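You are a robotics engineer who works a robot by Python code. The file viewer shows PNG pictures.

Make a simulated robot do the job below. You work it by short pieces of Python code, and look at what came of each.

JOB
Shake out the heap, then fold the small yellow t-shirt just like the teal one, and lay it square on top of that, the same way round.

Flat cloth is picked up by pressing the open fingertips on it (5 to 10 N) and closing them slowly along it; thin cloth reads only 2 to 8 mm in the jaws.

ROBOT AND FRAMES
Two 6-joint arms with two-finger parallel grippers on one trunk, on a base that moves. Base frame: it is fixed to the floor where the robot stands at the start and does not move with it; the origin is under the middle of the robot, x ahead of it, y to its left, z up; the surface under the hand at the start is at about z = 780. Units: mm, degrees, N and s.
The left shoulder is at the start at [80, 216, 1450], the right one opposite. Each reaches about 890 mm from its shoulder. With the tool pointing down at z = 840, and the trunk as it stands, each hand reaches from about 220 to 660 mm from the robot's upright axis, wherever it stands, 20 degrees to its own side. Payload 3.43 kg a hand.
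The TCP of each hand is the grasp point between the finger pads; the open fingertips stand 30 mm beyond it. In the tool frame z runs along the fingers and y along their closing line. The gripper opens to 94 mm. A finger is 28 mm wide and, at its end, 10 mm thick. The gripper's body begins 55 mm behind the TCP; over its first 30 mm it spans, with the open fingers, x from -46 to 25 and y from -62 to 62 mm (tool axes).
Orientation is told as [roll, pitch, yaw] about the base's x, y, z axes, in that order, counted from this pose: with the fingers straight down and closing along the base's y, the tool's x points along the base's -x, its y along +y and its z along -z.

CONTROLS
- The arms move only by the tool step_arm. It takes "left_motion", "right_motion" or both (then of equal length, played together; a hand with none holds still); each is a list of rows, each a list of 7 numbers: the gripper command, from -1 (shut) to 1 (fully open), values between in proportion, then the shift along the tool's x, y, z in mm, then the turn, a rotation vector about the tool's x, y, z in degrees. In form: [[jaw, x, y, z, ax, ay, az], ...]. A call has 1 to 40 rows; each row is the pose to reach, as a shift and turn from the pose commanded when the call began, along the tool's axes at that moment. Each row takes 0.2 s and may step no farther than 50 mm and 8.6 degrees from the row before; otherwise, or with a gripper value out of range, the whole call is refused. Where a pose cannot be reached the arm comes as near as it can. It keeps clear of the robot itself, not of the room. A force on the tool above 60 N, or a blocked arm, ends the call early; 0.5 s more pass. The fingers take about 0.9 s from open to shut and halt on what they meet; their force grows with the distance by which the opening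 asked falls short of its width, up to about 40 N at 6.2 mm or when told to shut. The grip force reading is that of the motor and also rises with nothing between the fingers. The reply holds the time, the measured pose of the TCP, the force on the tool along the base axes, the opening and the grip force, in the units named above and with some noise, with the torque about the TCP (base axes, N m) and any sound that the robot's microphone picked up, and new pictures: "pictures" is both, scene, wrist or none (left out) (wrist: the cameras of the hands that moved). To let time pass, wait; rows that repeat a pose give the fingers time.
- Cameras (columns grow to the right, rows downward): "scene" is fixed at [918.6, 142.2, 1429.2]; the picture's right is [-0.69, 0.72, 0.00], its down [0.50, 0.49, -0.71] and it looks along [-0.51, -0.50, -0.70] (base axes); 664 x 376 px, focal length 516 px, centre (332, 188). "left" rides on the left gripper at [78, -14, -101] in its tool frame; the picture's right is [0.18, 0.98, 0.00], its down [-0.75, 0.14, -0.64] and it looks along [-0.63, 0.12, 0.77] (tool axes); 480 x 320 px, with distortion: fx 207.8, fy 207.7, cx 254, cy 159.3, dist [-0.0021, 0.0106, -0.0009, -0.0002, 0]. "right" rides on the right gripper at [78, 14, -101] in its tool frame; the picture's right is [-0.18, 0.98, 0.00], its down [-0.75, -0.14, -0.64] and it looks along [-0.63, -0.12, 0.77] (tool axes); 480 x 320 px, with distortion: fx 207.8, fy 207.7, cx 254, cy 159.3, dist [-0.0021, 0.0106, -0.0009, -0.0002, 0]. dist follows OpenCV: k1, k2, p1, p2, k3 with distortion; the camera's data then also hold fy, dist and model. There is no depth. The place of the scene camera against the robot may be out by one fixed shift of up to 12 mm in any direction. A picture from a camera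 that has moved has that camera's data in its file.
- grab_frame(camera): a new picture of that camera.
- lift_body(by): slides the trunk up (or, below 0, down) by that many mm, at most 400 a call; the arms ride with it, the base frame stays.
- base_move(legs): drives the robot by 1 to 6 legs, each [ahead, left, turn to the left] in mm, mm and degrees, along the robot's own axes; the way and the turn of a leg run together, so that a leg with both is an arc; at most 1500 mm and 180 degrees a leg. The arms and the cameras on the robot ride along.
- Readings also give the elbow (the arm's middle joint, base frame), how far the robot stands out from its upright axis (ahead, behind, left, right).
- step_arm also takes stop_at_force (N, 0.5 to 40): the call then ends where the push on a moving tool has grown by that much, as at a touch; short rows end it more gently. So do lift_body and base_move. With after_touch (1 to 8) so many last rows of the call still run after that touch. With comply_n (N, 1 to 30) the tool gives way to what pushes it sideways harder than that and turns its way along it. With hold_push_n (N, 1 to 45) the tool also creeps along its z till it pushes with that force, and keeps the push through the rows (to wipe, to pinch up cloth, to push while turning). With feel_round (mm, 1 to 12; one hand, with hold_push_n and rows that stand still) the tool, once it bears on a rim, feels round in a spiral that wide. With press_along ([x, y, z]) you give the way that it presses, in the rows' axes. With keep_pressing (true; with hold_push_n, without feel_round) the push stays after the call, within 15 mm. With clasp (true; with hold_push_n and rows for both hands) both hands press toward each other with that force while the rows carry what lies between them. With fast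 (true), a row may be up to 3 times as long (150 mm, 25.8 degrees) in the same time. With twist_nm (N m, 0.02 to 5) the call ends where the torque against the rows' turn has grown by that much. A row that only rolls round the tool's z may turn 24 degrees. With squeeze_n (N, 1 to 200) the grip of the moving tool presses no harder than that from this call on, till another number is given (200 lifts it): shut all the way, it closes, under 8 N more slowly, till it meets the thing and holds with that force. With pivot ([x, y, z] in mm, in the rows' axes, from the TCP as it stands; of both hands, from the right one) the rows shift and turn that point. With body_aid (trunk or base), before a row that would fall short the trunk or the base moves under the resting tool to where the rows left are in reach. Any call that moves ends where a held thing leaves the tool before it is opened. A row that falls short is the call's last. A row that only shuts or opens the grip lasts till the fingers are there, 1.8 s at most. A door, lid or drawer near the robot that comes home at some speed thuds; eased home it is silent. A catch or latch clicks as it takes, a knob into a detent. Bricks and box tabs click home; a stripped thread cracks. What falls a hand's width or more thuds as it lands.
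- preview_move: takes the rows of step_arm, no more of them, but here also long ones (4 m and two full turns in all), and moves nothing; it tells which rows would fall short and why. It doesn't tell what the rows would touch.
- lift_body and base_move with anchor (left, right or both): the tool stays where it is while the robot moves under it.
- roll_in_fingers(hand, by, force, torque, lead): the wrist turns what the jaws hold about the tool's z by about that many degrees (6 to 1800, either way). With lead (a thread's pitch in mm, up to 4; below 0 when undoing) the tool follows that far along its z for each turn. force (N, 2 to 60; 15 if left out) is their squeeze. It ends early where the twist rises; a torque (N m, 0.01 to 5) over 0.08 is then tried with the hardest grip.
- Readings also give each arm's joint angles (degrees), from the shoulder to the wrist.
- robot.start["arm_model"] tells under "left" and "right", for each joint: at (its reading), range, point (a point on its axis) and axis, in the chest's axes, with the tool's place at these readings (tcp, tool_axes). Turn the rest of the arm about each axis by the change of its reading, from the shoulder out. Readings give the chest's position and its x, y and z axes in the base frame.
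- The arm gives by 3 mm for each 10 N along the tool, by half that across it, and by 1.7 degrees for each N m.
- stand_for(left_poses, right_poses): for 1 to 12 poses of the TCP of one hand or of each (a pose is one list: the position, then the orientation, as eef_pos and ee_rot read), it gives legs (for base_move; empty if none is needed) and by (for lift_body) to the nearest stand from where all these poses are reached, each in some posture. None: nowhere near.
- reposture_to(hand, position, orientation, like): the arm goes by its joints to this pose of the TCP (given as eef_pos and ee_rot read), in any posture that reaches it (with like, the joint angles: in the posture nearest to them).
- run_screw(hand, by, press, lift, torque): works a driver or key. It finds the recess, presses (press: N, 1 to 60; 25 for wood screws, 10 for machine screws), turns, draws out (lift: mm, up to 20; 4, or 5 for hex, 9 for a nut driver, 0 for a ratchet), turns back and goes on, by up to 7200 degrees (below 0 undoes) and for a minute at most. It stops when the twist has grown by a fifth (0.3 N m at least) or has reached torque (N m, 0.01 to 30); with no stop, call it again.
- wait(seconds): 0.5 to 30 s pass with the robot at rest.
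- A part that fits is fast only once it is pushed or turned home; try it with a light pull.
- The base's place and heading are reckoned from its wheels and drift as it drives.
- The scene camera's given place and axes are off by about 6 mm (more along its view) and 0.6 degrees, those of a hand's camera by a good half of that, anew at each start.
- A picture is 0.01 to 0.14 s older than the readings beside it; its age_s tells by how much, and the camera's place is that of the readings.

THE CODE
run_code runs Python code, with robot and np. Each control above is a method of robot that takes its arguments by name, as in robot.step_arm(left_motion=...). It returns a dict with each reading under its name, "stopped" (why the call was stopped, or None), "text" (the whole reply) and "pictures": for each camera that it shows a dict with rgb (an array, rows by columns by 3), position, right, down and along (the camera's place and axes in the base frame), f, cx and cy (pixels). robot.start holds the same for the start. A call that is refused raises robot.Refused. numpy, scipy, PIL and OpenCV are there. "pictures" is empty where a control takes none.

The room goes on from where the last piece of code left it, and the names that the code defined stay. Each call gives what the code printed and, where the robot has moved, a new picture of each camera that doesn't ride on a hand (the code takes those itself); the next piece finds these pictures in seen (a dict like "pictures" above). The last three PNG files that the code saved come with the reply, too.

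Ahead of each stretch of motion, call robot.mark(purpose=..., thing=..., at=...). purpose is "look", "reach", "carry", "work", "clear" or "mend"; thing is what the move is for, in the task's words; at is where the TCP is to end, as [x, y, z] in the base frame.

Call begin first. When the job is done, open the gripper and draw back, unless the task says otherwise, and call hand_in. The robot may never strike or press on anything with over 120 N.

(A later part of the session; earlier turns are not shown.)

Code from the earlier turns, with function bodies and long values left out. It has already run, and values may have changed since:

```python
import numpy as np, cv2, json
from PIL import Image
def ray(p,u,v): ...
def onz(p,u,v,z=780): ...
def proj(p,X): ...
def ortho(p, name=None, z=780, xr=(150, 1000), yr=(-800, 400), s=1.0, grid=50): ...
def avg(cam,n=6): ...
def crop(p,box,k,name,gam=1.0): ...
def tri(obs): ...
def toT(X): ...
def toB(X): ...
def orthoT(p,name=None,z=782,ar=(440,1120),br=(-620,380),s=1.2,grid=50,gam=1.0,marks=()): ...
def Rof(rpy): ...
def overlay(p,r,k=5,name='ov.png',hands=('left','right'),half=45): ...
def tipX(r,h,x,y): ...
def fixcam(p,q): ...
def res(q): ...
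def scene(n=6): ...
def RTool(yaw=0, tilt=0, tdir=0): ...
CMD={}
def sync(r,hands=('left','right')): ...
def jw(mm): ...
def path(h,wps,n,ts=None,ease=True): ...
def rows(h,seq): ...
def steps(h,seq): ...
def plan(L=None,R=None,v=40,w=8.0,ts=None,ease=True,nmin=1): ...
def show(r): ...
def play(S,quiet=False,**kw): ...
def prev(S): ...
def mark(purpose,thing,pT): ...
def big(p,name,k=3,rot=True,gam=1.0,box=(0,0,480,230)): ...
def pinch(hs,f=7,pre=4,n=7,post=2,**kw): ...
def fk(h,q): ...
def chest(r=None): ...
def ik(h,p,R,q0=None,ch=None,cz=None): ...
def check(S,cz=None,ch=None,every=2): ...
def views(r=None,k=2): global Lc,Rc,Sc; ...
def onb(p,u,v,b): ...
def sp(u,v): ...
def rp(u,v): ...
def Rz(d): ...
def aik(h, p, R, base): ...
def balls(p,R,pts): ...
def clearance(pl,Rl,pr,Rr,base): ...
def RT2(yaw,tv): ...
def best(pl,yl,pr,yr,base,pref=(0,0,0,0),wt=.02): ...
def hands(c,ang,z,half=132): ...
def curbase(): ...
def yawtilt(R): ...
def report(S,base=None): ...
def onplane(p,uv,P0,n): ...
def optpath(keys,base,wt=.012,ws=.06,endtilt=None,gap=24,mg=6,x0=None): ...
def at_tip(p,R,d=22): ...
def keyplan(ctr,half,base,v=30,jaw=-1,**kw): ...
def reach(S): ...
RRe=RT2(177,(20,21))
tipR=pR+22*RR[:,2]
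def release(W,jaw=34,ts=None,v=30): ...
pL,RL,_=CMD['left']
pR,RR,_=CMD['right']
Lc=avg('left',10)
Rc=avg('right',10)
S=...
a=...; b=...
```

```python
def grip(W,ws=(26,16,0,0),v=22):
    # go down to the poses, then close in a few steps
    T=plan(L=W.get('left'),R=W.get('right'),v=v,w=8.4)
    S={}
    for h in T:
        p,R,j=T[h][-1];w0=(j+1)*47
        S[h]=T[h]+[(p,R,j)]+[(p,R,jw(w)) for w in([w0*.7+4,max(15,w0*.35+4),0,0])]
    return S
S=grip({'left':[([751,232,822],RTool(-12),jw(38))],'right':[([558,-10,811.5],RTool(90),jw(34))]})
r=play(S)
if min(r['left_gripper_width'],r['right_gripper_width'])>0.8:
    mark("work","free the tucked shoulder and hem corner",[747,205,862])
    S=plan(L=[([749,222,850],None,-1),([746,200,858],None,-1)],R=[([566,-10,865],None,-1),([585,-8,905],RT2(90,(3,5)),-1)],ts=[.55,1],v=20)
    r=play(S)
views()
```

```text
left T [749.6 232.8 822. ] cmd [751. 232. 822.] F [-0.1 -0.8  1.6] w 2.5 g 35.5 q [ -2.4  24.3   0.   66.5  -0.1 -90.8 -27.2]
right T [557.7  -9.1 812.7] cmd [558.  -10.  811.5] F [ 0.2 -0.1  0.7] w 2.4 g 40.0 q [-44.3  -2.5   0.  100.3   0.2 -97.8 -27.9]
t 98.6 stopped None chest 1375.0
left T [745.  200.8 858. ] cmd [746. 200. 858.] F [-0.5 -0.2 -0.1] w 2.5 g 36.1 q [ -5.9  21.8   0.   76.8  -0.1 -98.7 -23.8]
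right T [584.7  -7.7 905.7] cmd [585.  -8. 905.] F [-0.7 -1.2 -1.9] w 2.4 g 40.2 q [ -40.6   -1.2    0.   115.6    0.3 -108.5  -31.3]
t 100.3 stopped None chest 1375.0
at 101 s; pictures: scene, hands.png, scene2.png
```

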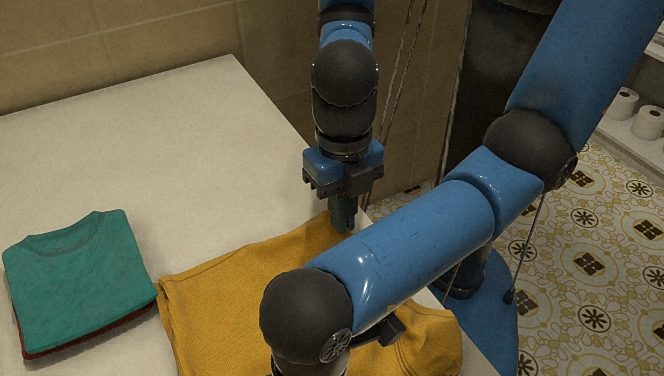

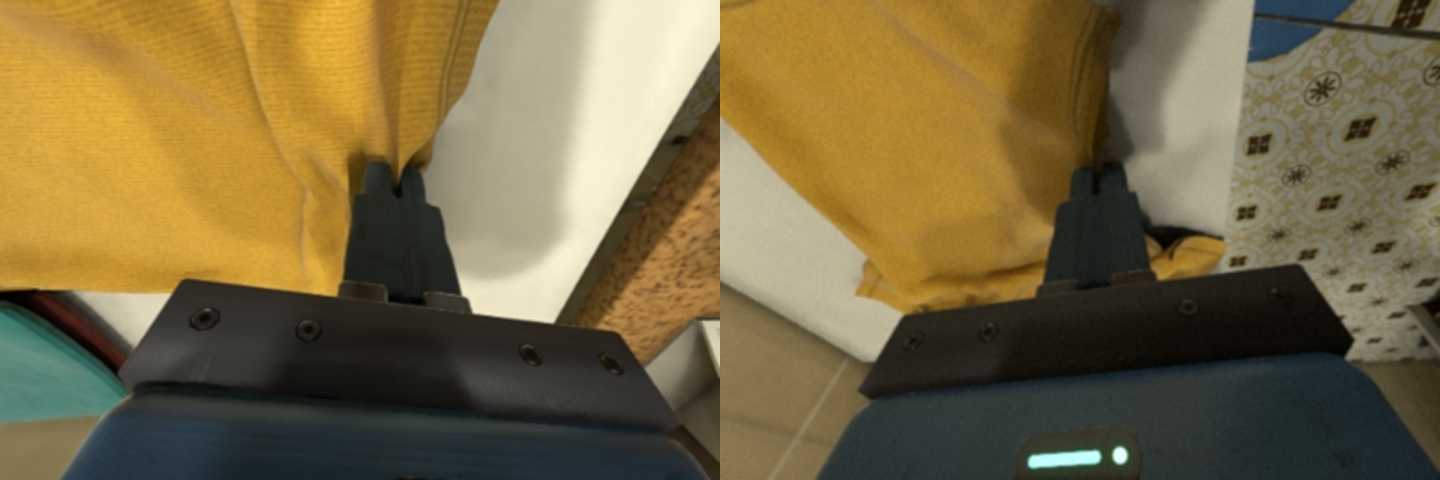

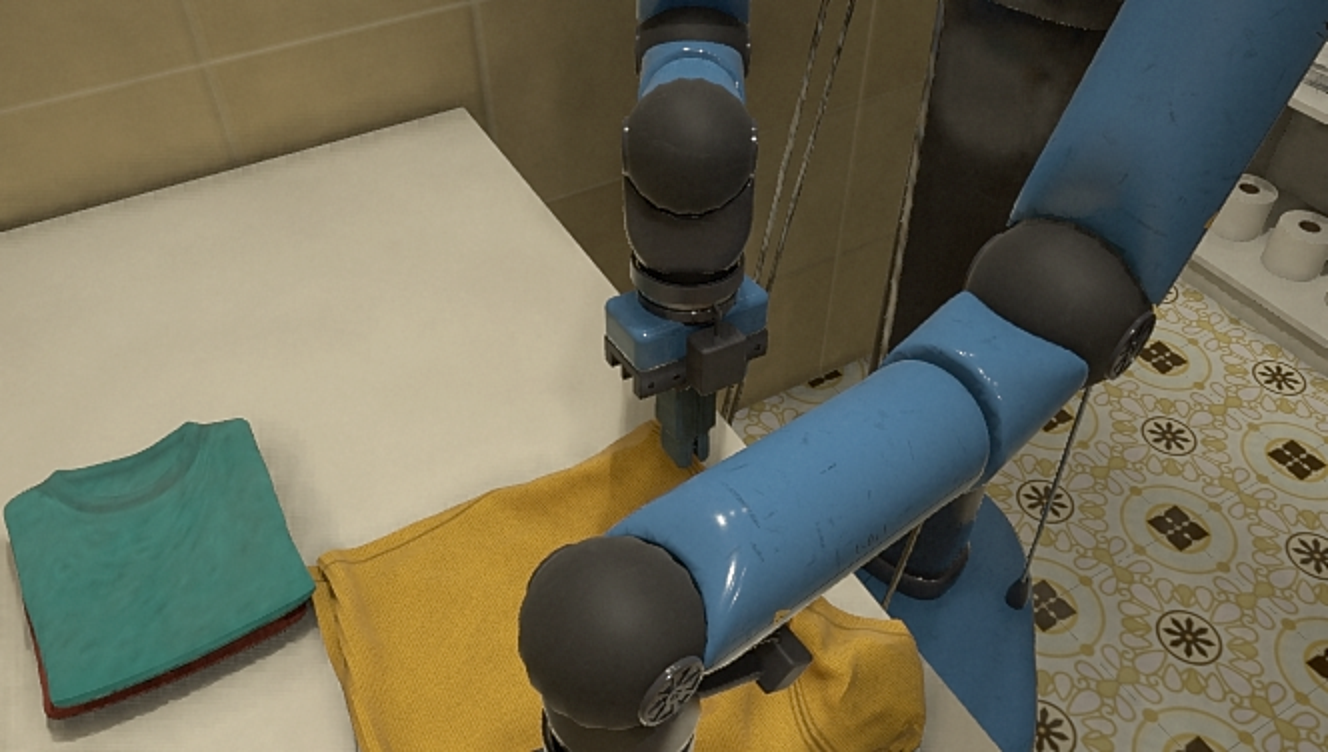

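```python
Lc=avg('left',8);Rc=avg('right',8);Sc=scene(6)
crop(Lc,(190,0,370,210),5,'l.png',1.0);crop(Rc,(60,0,360,220),4,'r.png',.65)
orthoT(Sc,'o.png',z=787,ar=(480,900),br=(-200,260),s=2.2,gam=.75)
```

```text
at 101 s; pictures: l.png, r.png, o.png
```

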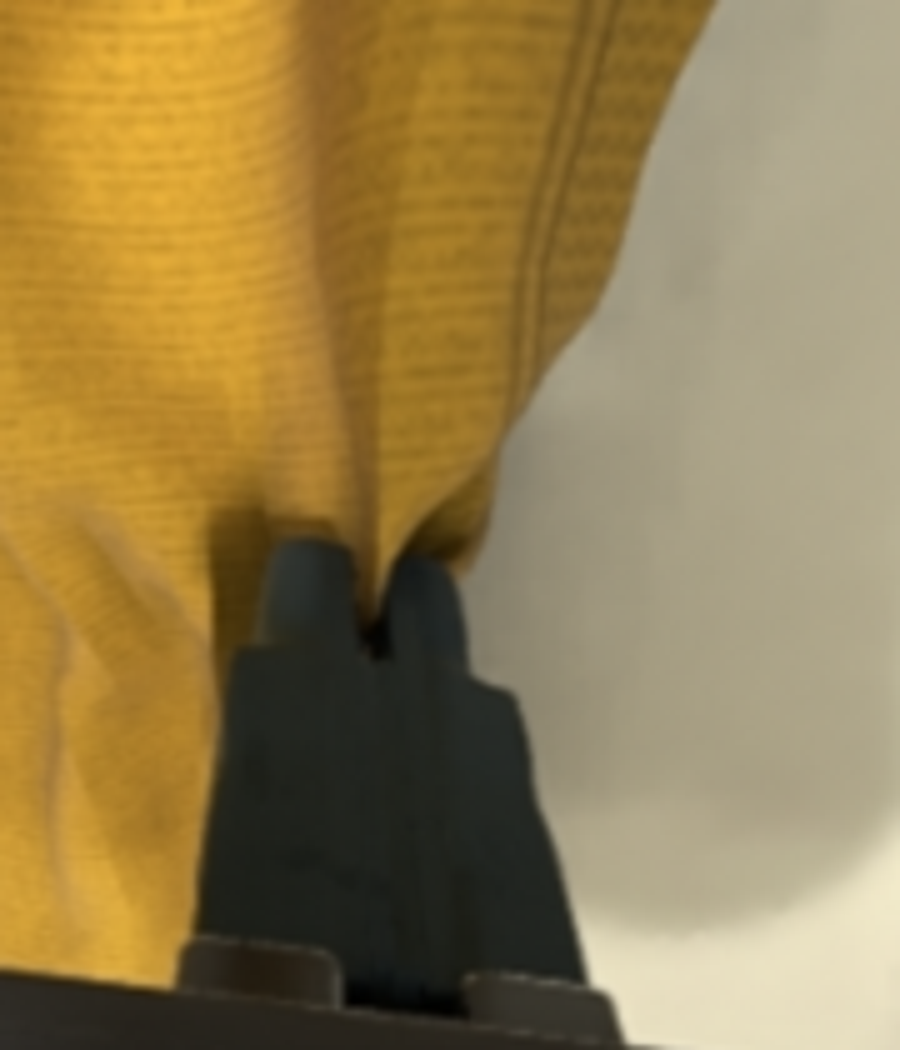

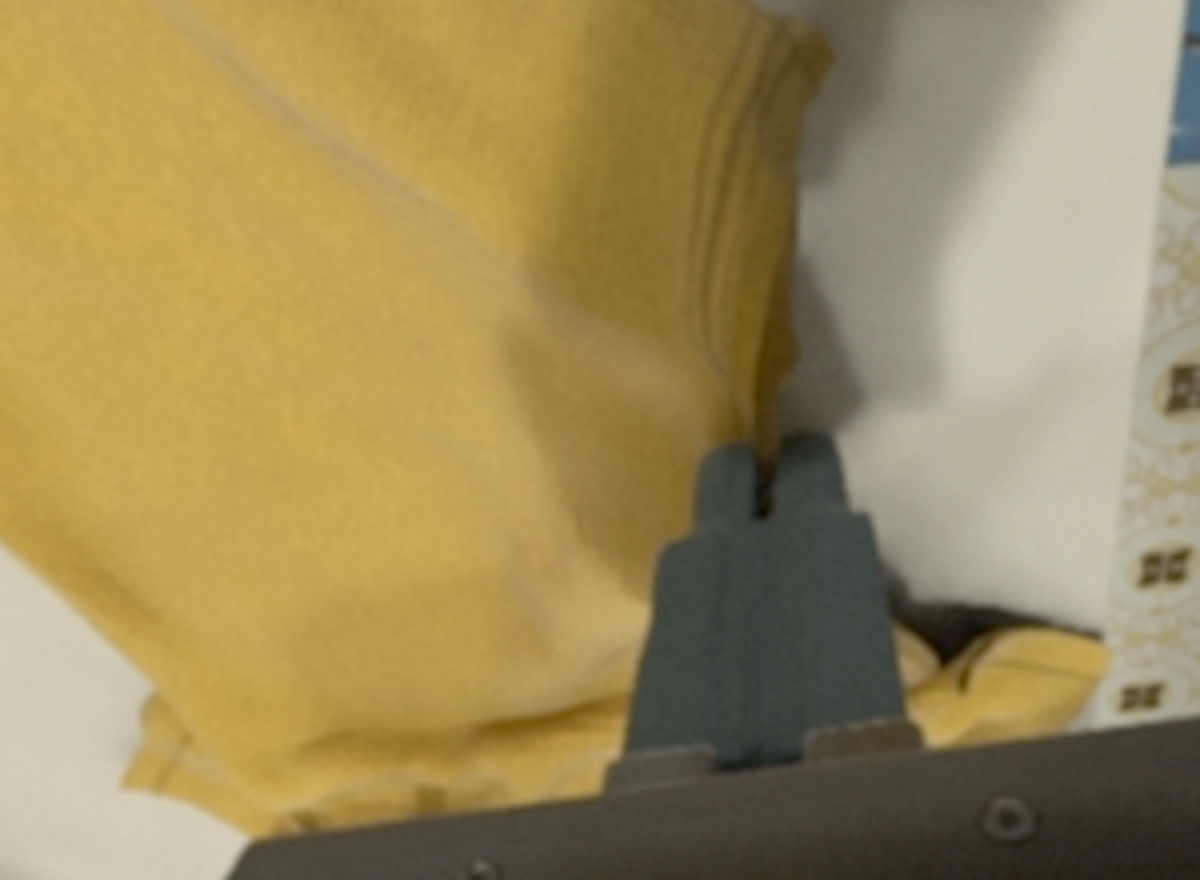

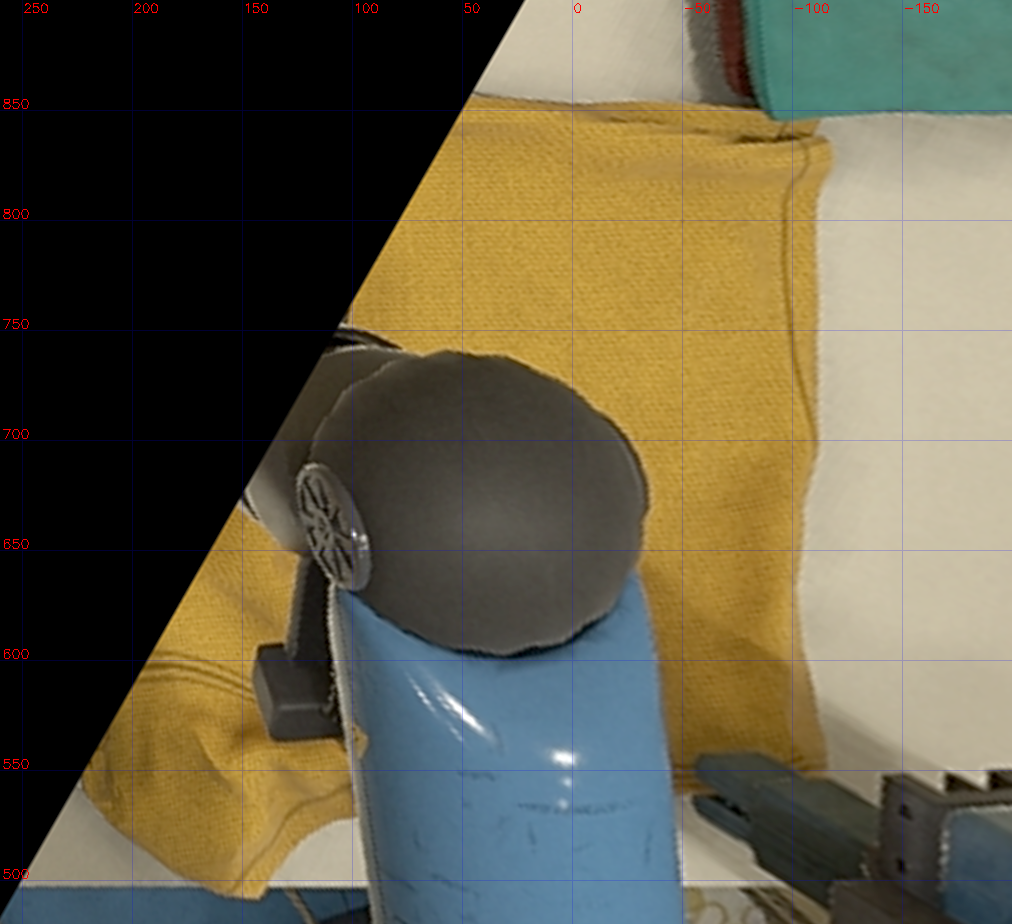

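```python
S=plan(L=[([745,196,884],RT2(-12,(5,38)),-1)],v=20)
if reach(S):
    r=play(S)
    Lc=avg('left',6);Rc=avg('right',3);crop(Lc,(120,0,400,210),4,'l.png',1.0);print(toT(Lc['position']))
```

```text
6 every row is in reach
left T [744.1 196.3 883.7] cmd [745. 196. 884.] F [1.  1.  0.2] w 2.5 g 36.2 q [-21.6  17.2   0.   80.1 -38.7 -93.8 -11.9]
right T [584.7  -7.5 905.7] cmd [585.  -8. 905.] F [-0.7 -2.1 -2.1] w 2.4 g 40.0 q [ -40.6   -1.1    0.   115.5    0.3 -108.6  -31.4]
t 102.4 stopped None chest 1375.0
[658.4 137.8 958.3]
at 103 s; pictures: scene, l.png
```

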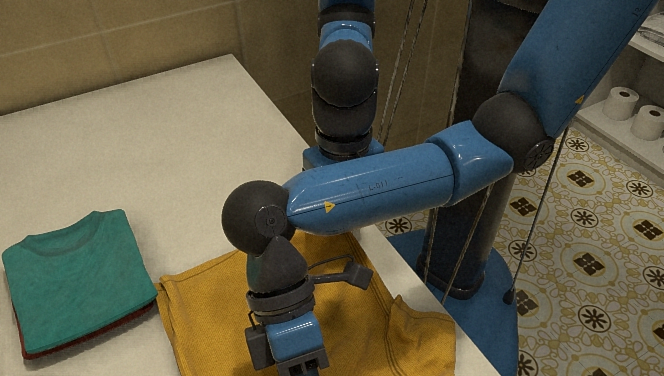

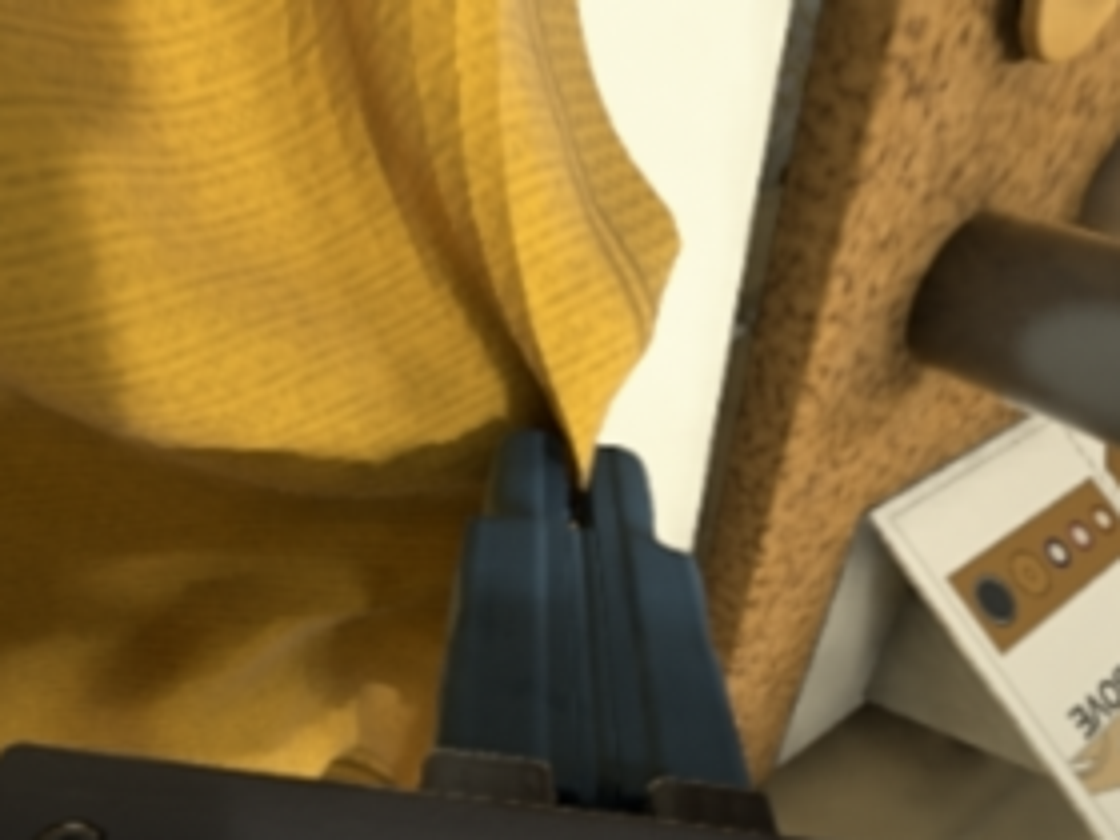

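```python
def tipwp(tip,R,j=-1): return (np.array(tip,float)-30*R[:,2],R,j)
S=plan(L=[tipwp([750,236,822],RT2(-12,(3,25))),tipwp([750,236,808],RT2(-12,(2,15))),tipwp([746,203,800],RT2(-12,(0,0)))],ts=[.42,.58,1],v=14)
r=play(S)
pL=CMD['left'][0]
S=release({'left':[(pL+[0,4,35],None,None),([745,238,885],RTool(-14),jw(38))]},jaw=26,ts=[.5,1],v=25)
mark("reach","far shoulder seam of the yellow t-shirt",[750,235,812])
r=play(S)
Lc=avg('left',8);crop(Lc,(150,0,380,210),4,'l.png',1.0)
orthoT(Lc,'o2.png',z=790,ar=(640,940),br=(100,330),s=3.4,grid=20,gam=1.1)
```

```text
left T [744.8 203.5 830.2] cmd [746. 203. 830.] F [0.9 1.3 1.2] w 2.5 g 35.5 q [ -5.6  21.8   0.   71.9  -0.2 -93.5 -23.9]
right T [584.8  -7.4 905.7] cmd [585.  -8. 905.] F [-0.7 -2.2 -2.1] w 2.4 g 39.8 q [ -40.6   -1.1    0.   115.5    0.3 -108.6  -31.4]
t 104.9 stopped None chest 1375.0
left T [744.2 238.7 885.6] cmd [745. 238. 885.] F [0.4 0.6 0.3] w 37.5 g 0.0 q [  -1.6   23.8    0.    78.7   -0.2 -102.8  -29.8]
right T [584.7  -7.7 905.8] cmd [585.  -8. 905.] F [-0.8 -2.3 -2.1] w 2.4 g 40.1 q [ -40.6   -1.1    0.   115.5    0.2 -108.6  -31.4]
t 111.6 stopped None chest 1375.0
at 112 s; pictures: scene, l.png, o2.png
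```

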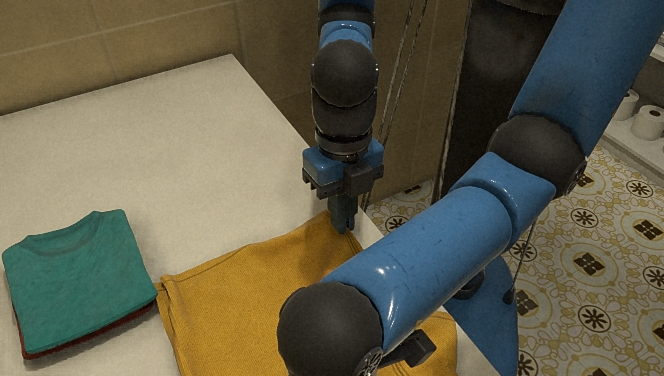

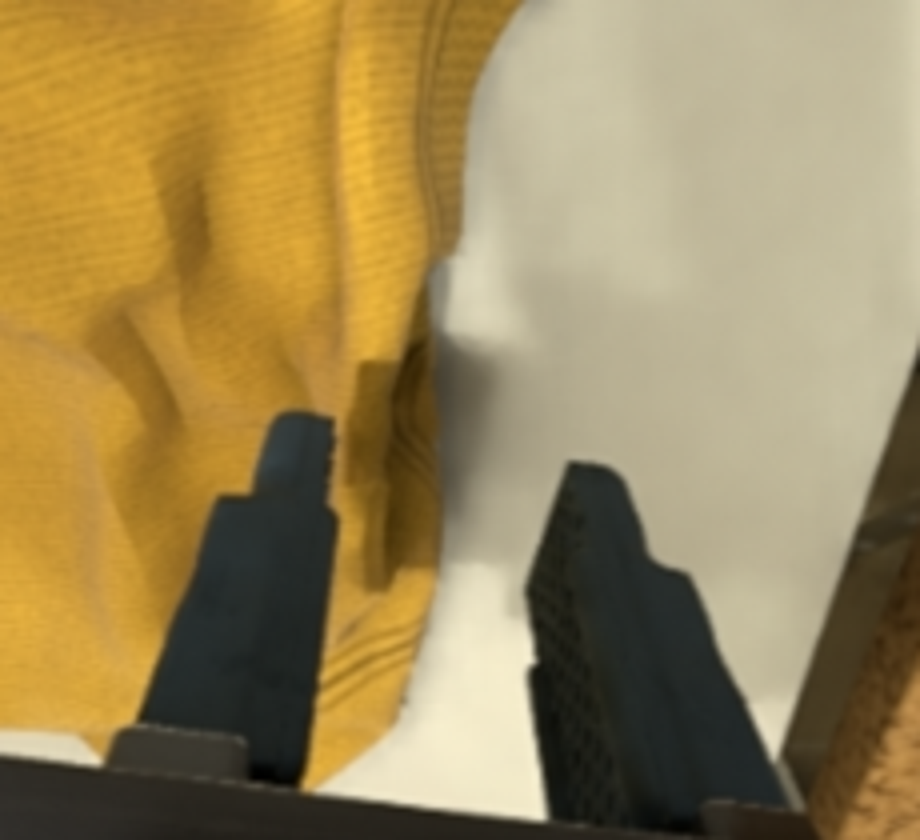

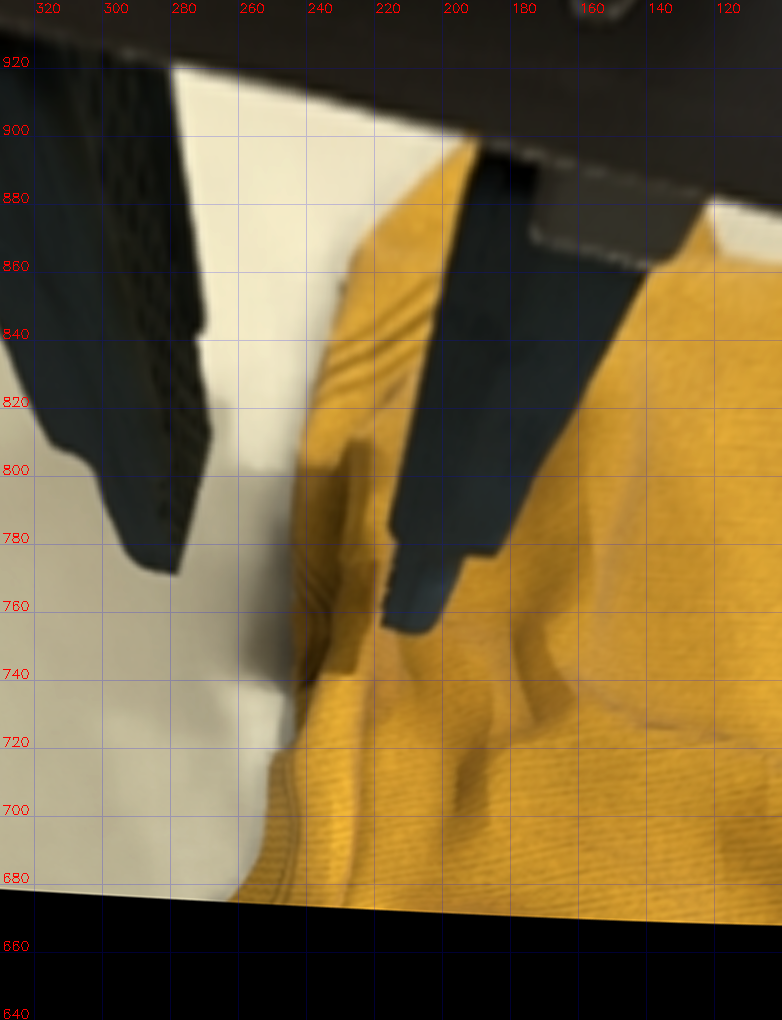

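```python
S=plan(L=[([640,215,905],RT2(18,(3,0)),jw(38)),([528,190,872],RT2(52,(0,0)),jw(38))],v=38,w=8.4)
S2={'left':S['left'],'right':[tuple(CMD['right'])]*len(S['left'])};report(S2)
if reach(S):
    mark("reach","near sleeve of the yellow t-shirt",[520,185,812])
    r=play(S);views()
    a=orthoT(Lc,None,z=790,ar=(460,780),br=(60,320),s=2.8,grid=20,gam=1.1);b=orthoT(Sc,None,z=790,ar=(460,780),br=(0,260),s=2.8,grid=20,gam=.75)
    Image.fromarray(np.hstack([a,b])).save('o2.png')
```

```text
mL [11  8  6  5  4  3  4  4  6  7]
mR [7 7 7 7 7 7 7 7 7 7]
gap [110 112 114 116 119 113 106 101 101  99]
col [32 32 32 32 32 32 32 32 32 31]
10 every row is in reach
left T [527.  189.4 872.7] cmd [528. 190. 872.] F [-1.2  1.5  0.9] w 37.5 g 0.1 q [   1.   -11.9    0.   120.2   -0.3 -108.3   33.4]
right T [584.5  -7.5 905.8] cmd [585.  -8. 905.] F [ 0.2 -2.4 -1. ] w 2.4 g 40.0 q [ -40.6   -1.1    0.   115.5    0.2 -108.6  -31.4]
t 114.0 stopped None chest 1375.1
at 114 s; pictures: scene, hands.png, scene2.png, o2.png
```

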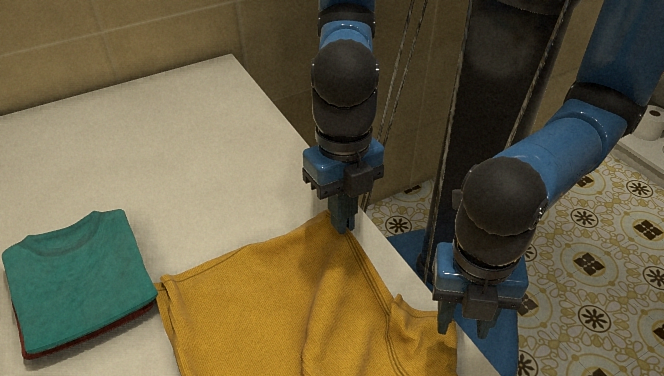

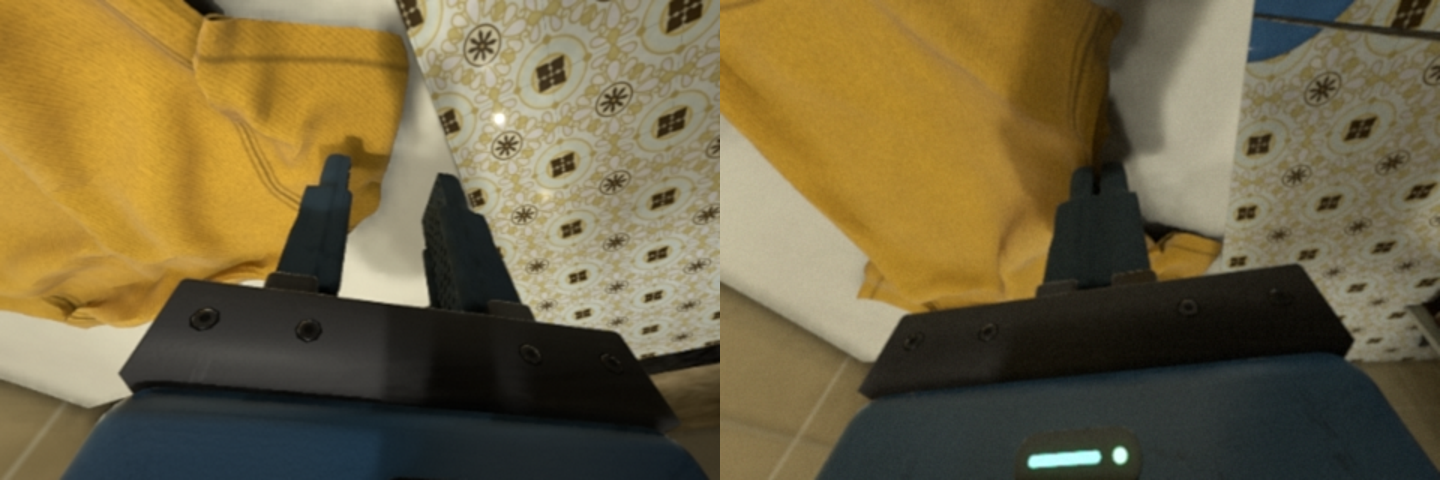

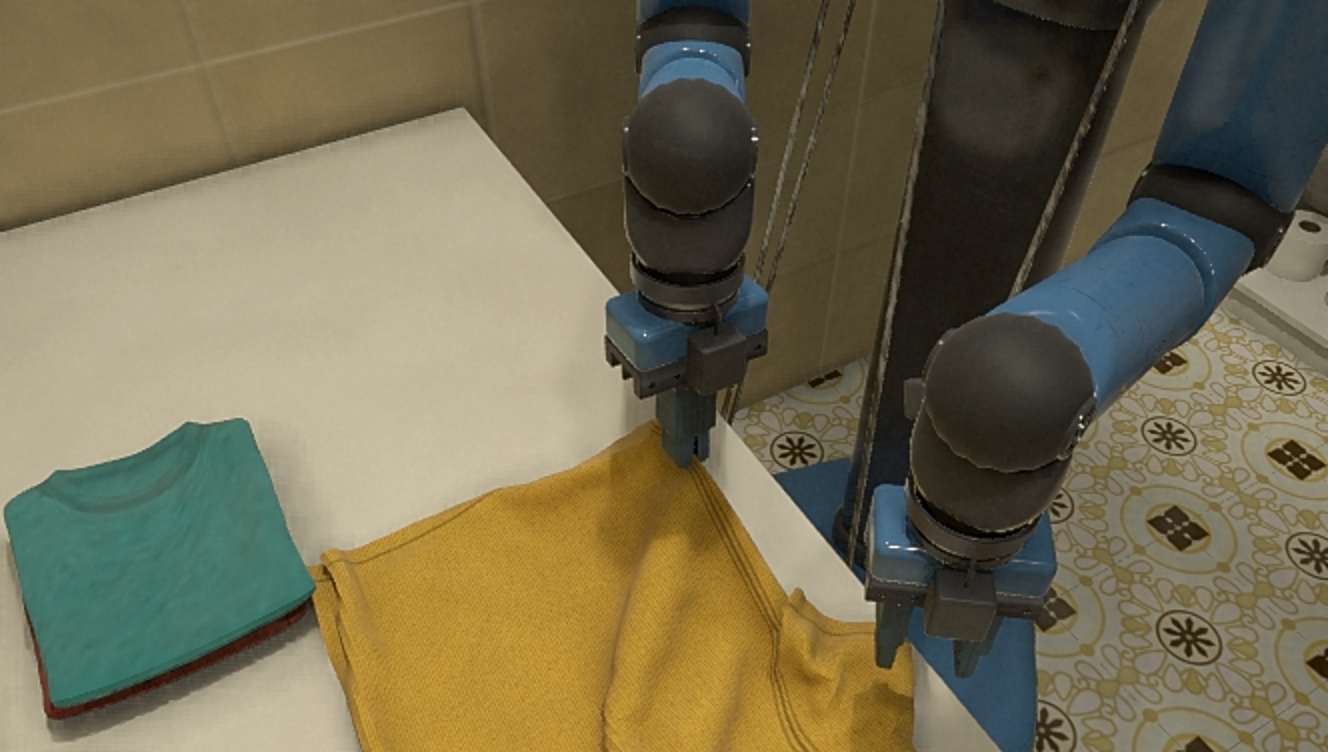

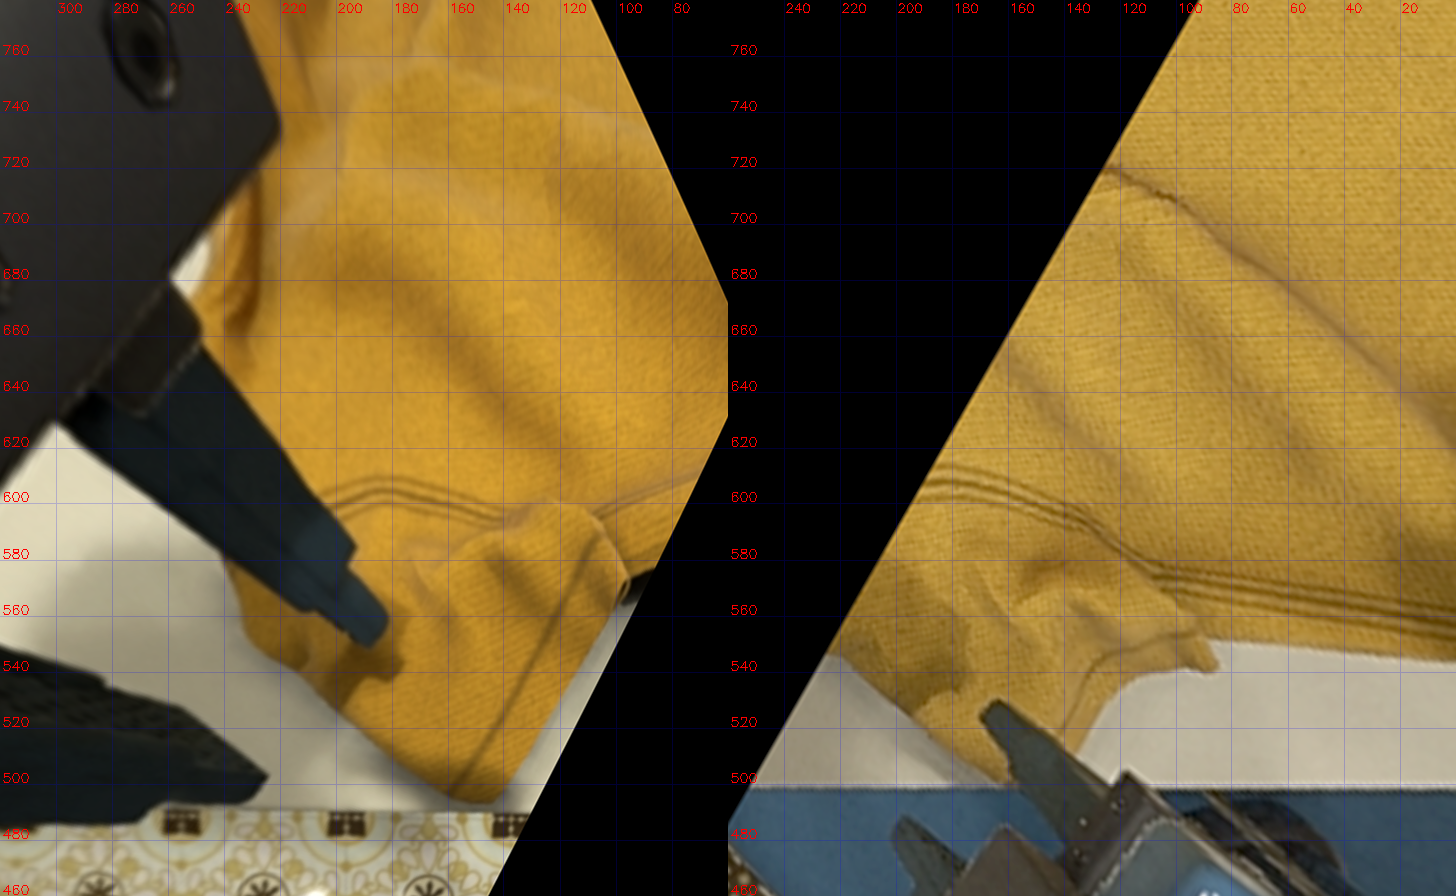

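```python
S=grip({'left':[([523,181,810.8],RTool(51),jw(38))]})
r=play(S)
if r['left_gripper_width']>1.2:
    S=plan(L=[tipwp([540,183,825],RT2(62,(2,0))),tipwp([590,185,860],RT2(82,(6,0))),tipwp([655,186,850],RT2(108,(4,0))),tipwp([700,186,804],RT2(126,(0,0)))],
           R=[tipwp([596,-7,868],RT2(90,(3,4))),tipwp([615,-7,852],RT2(90,(2,2))),tipwp([645,-8,830],RT2(90,(0,0))),tipwp([664,-9,800],RT2(90,(0,0)))],ts=[1,2,3,4],v=22)
    report(S)
    if reach(S):
        mark("work","fold the near side of the yellow t-shirt",[700,186,834])
        r=play(S)
views()
```

```text
left T [522.4 180.7 812.6] cmd [523.  181.  810.8] F [ 0.3 -1.1  5.1] w 3.1 g 28.2 q [ -0.2 -14.2   0.  111.4  -0.1 -96.9  33.5]
right T [584.4  -7.6 905.8] cmd [585.  -8. 905.] F [ 0.2 -2.3 -1.1] w 2.4 g 40.4 q [ -40.6   -1.1    0.   115.5    0.3 -108.6  -31.4]
t 116.8 stopped None chest 1375.0
mL [17 16 15 13 12 10  9  9  9  9  9 10 11 12 14 16 17]
mR [ 6  7  7  7  7  7  7  8  8  9  9 10 11 13 14 15 16]
gap [104  99  93  88  82  74  64  56  48  44  46  51  57  65  72  78  82]
col [29 30 30 31 32 32 32 32 33 34 35 36 37 38 38 39 39]
17 every row is in reach
left T [699.7 186.4 834.1] cmd [700. 186. 834.] F [-0.1 -0.6 -0.6] w 3.0 g 28.0 q [ -6.5  13.5   0.   84.5  -0.1 -97.9 114.8]
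right T [664.1  -8.5 829.9] cmd [664.  -9. 830.] F [ 0.2  0.6 -0.3] w 2.4 g 40.3 q [-30.9   7.2   0.   92.1   0.2 -99.2 -41.1]
t 120.8 stopped None chest 1375.0
at 121 s; pictures: scene, hands.png, scene2.png
```

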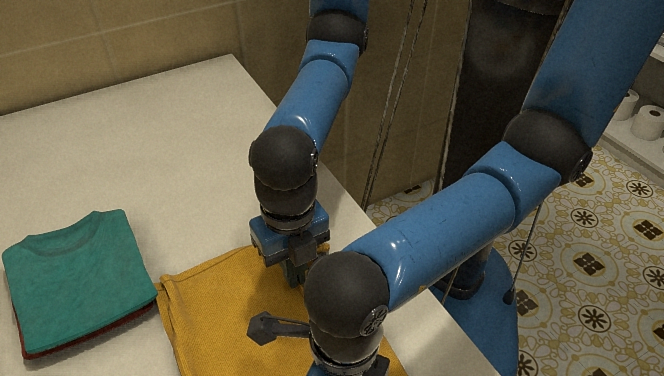

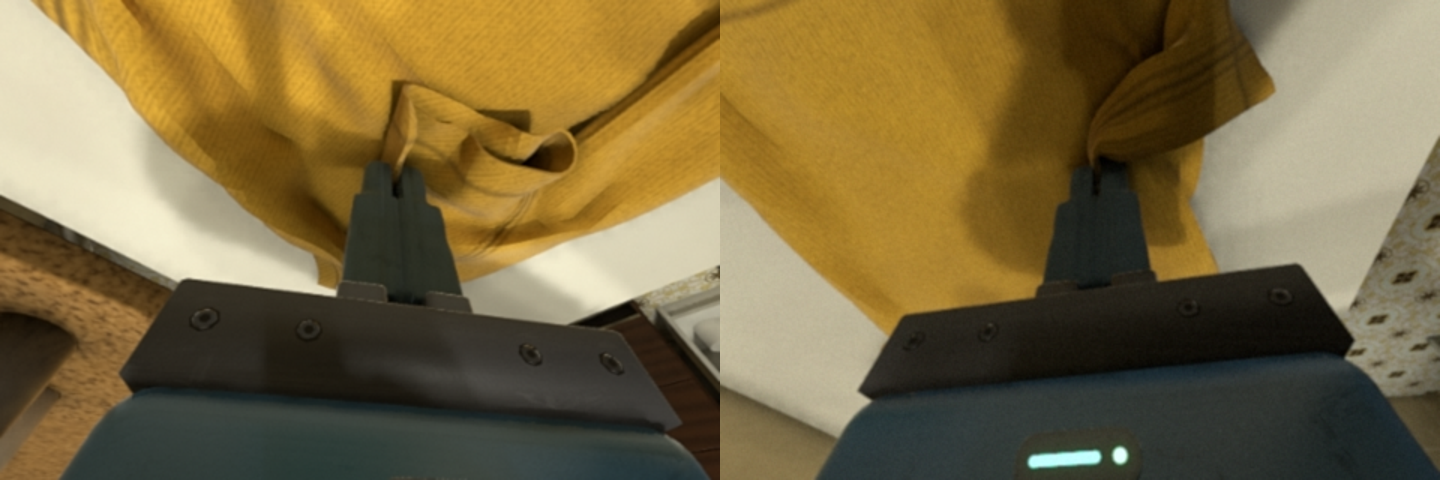

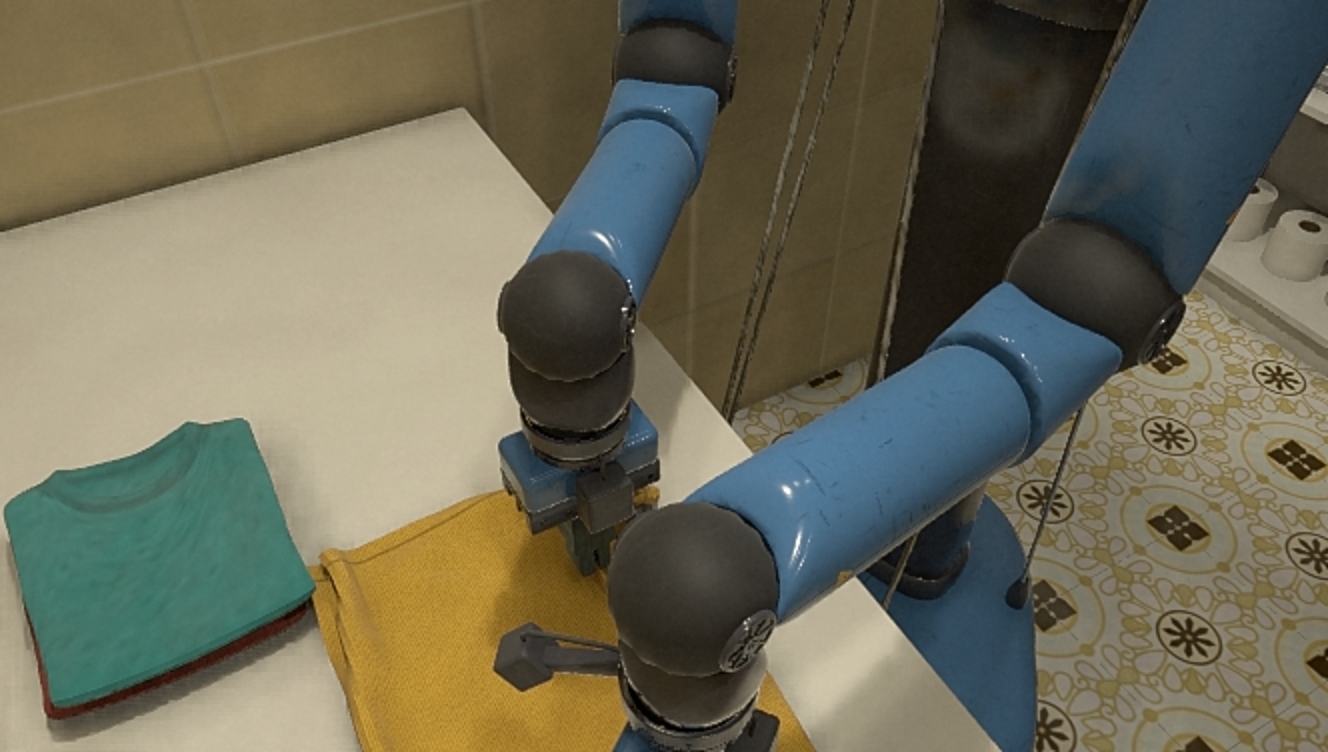

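```python
Lc=avg('left',6);Rc=avg('right',8);Sc=scene(6)
a=orthoT(Lc,None,z=790,ar=(540,880),br=(0,310),s=2.3,grid=20,gam=1.1);b=orthoT(Rc,None,z=790,ar=(540,880),br=(-130,180),s=2.3,grid=20,gam=.65)
Image.fromarray(np.hstack([a,b])).save('o2.png')
crop(Rc,(200,0,400,200),5,'r.png',.6);crop(Sc,(240,200,420,376),5,'s.png',.7)
X,e=tri([(Sc,657/2,490/2),(Rc,(1273-720)/1.5,92/1.5)]);print(toT(X),e)
```

```text
[587.6 -37.9 798.3] [np.float64(0.7425503157488444), np.float64(0.7425503157488558)]
at 121 s; pictures: o2.png, r.png, s.png
```

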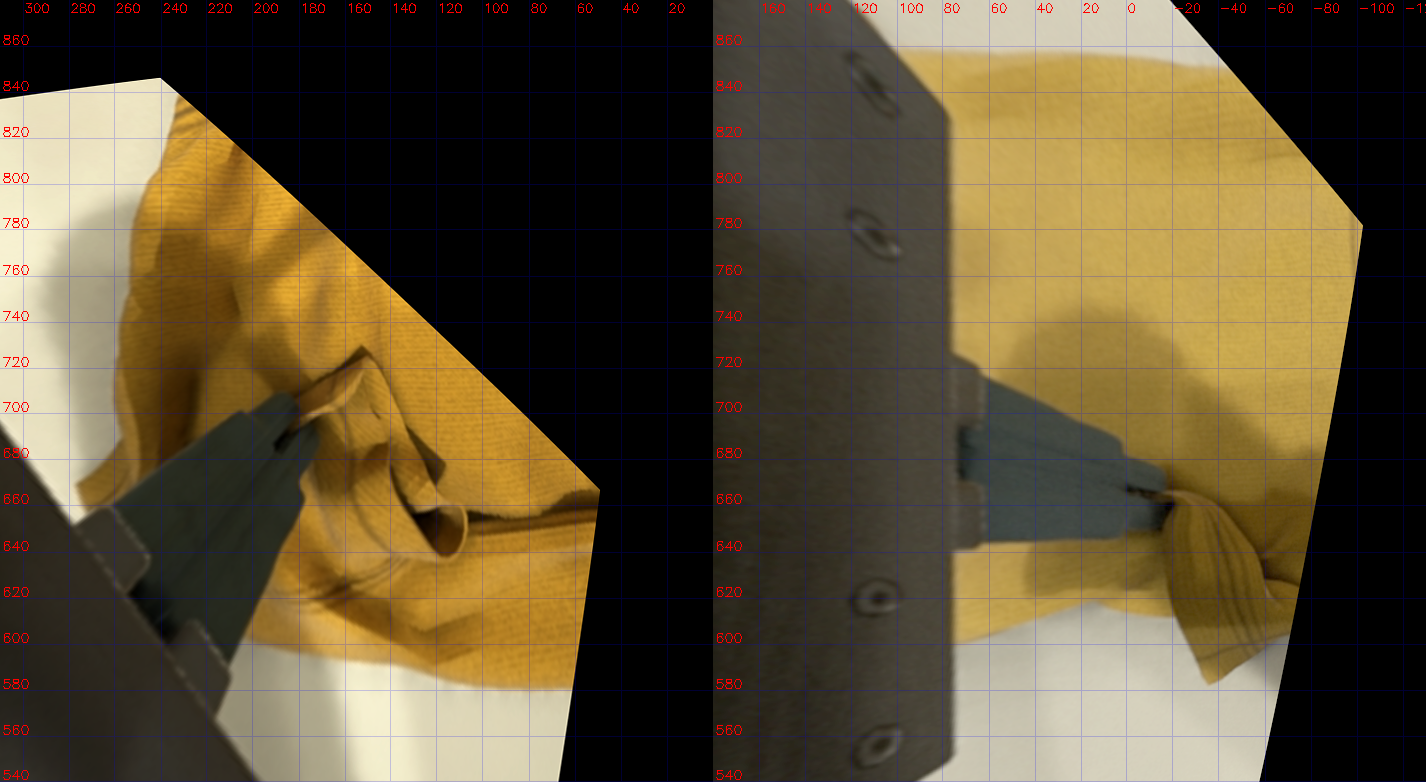

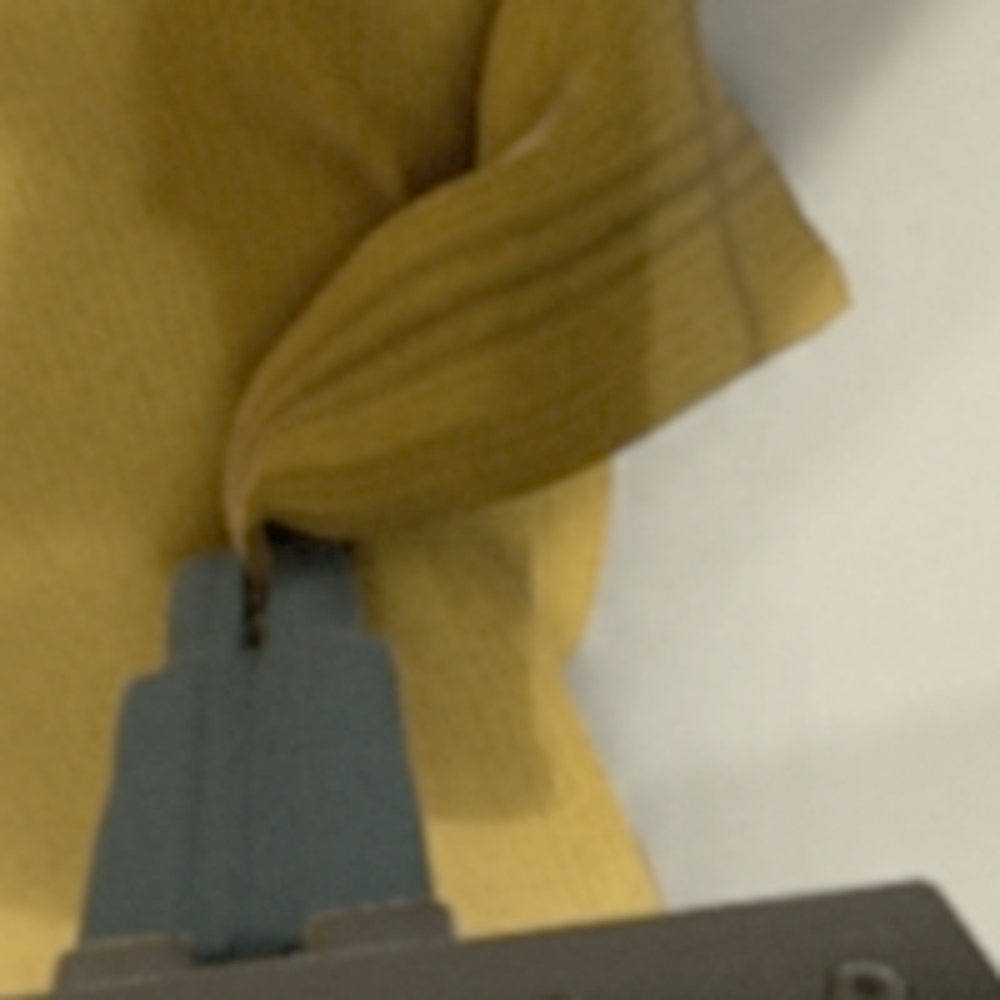

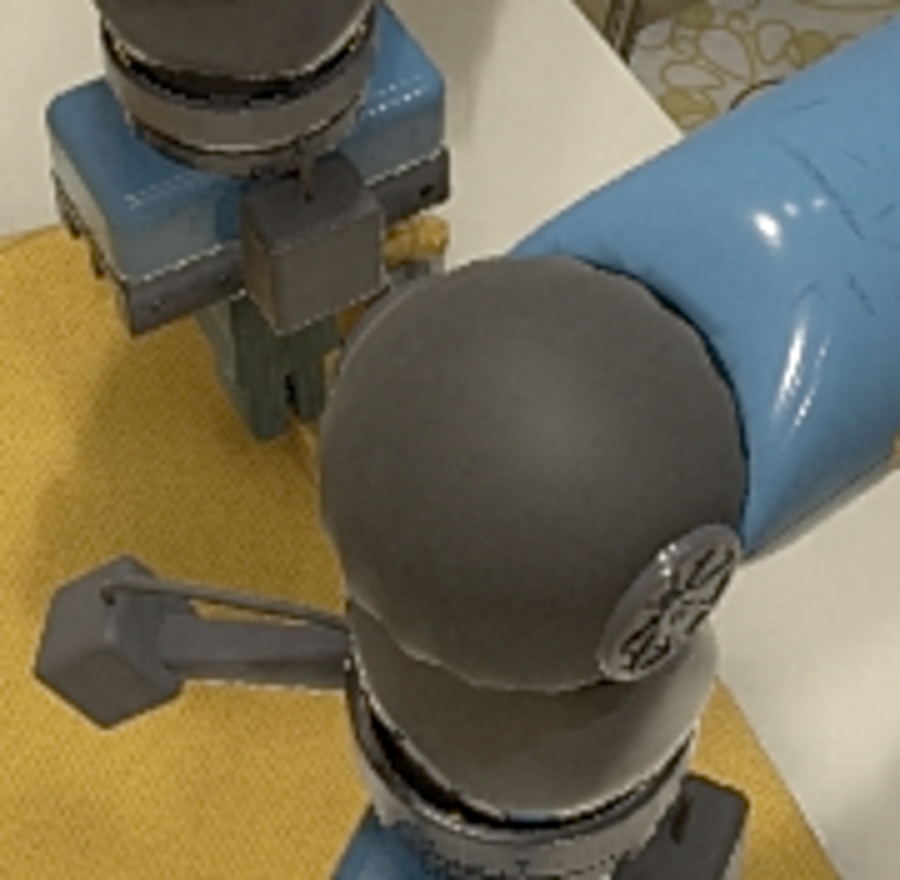

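```python
pR=CMD['right'][0]
S=release({'right':[(pR+[-3,-4,36],None,None),([615,-58,882],RTool(70),jw(38))]},jaw=24,ts=[.4,1],v=25)
mark("reach","near hem corner of the yellow t-shirt",[600,-50,812])
r=play(S)
Rc=avg('right',8);Sc=scene(6)
a=orthoT(Rc,None,z=792,ar=(520,740),br=(-140,90),s=3,grid=20,gam=.65);b=orthoT(Sc,None,z=792,ar=(520,740),br=(-140,90),s=3,grid=20,gam=.75)
Image.fromarray(np.hstack([a,b])).save('o2.png');crop(Rc,(150,0,400,210),4,'r.png',.6)
```

```text
left T [699.4 186.4 834.3] cmd [700. 186. 834.] F [-0.2 -0.7 -1.4] w 3.0 g 28.9 q [ -6.5  13.5   0.   84.6  -0.1 -98.  114.7]
right T [614.6 -57.2 882.6] cmd [615. -58. 882.] F [-1.5  1.   0.5] w 38.4 g 0.1 q [ -31.6   -2.4    0.   112.9    0.5 -110.3  -20.4]
t 123.3 stopped None chest 1375.0
at 123 s; pictures: scene, o2.png, r.png
```

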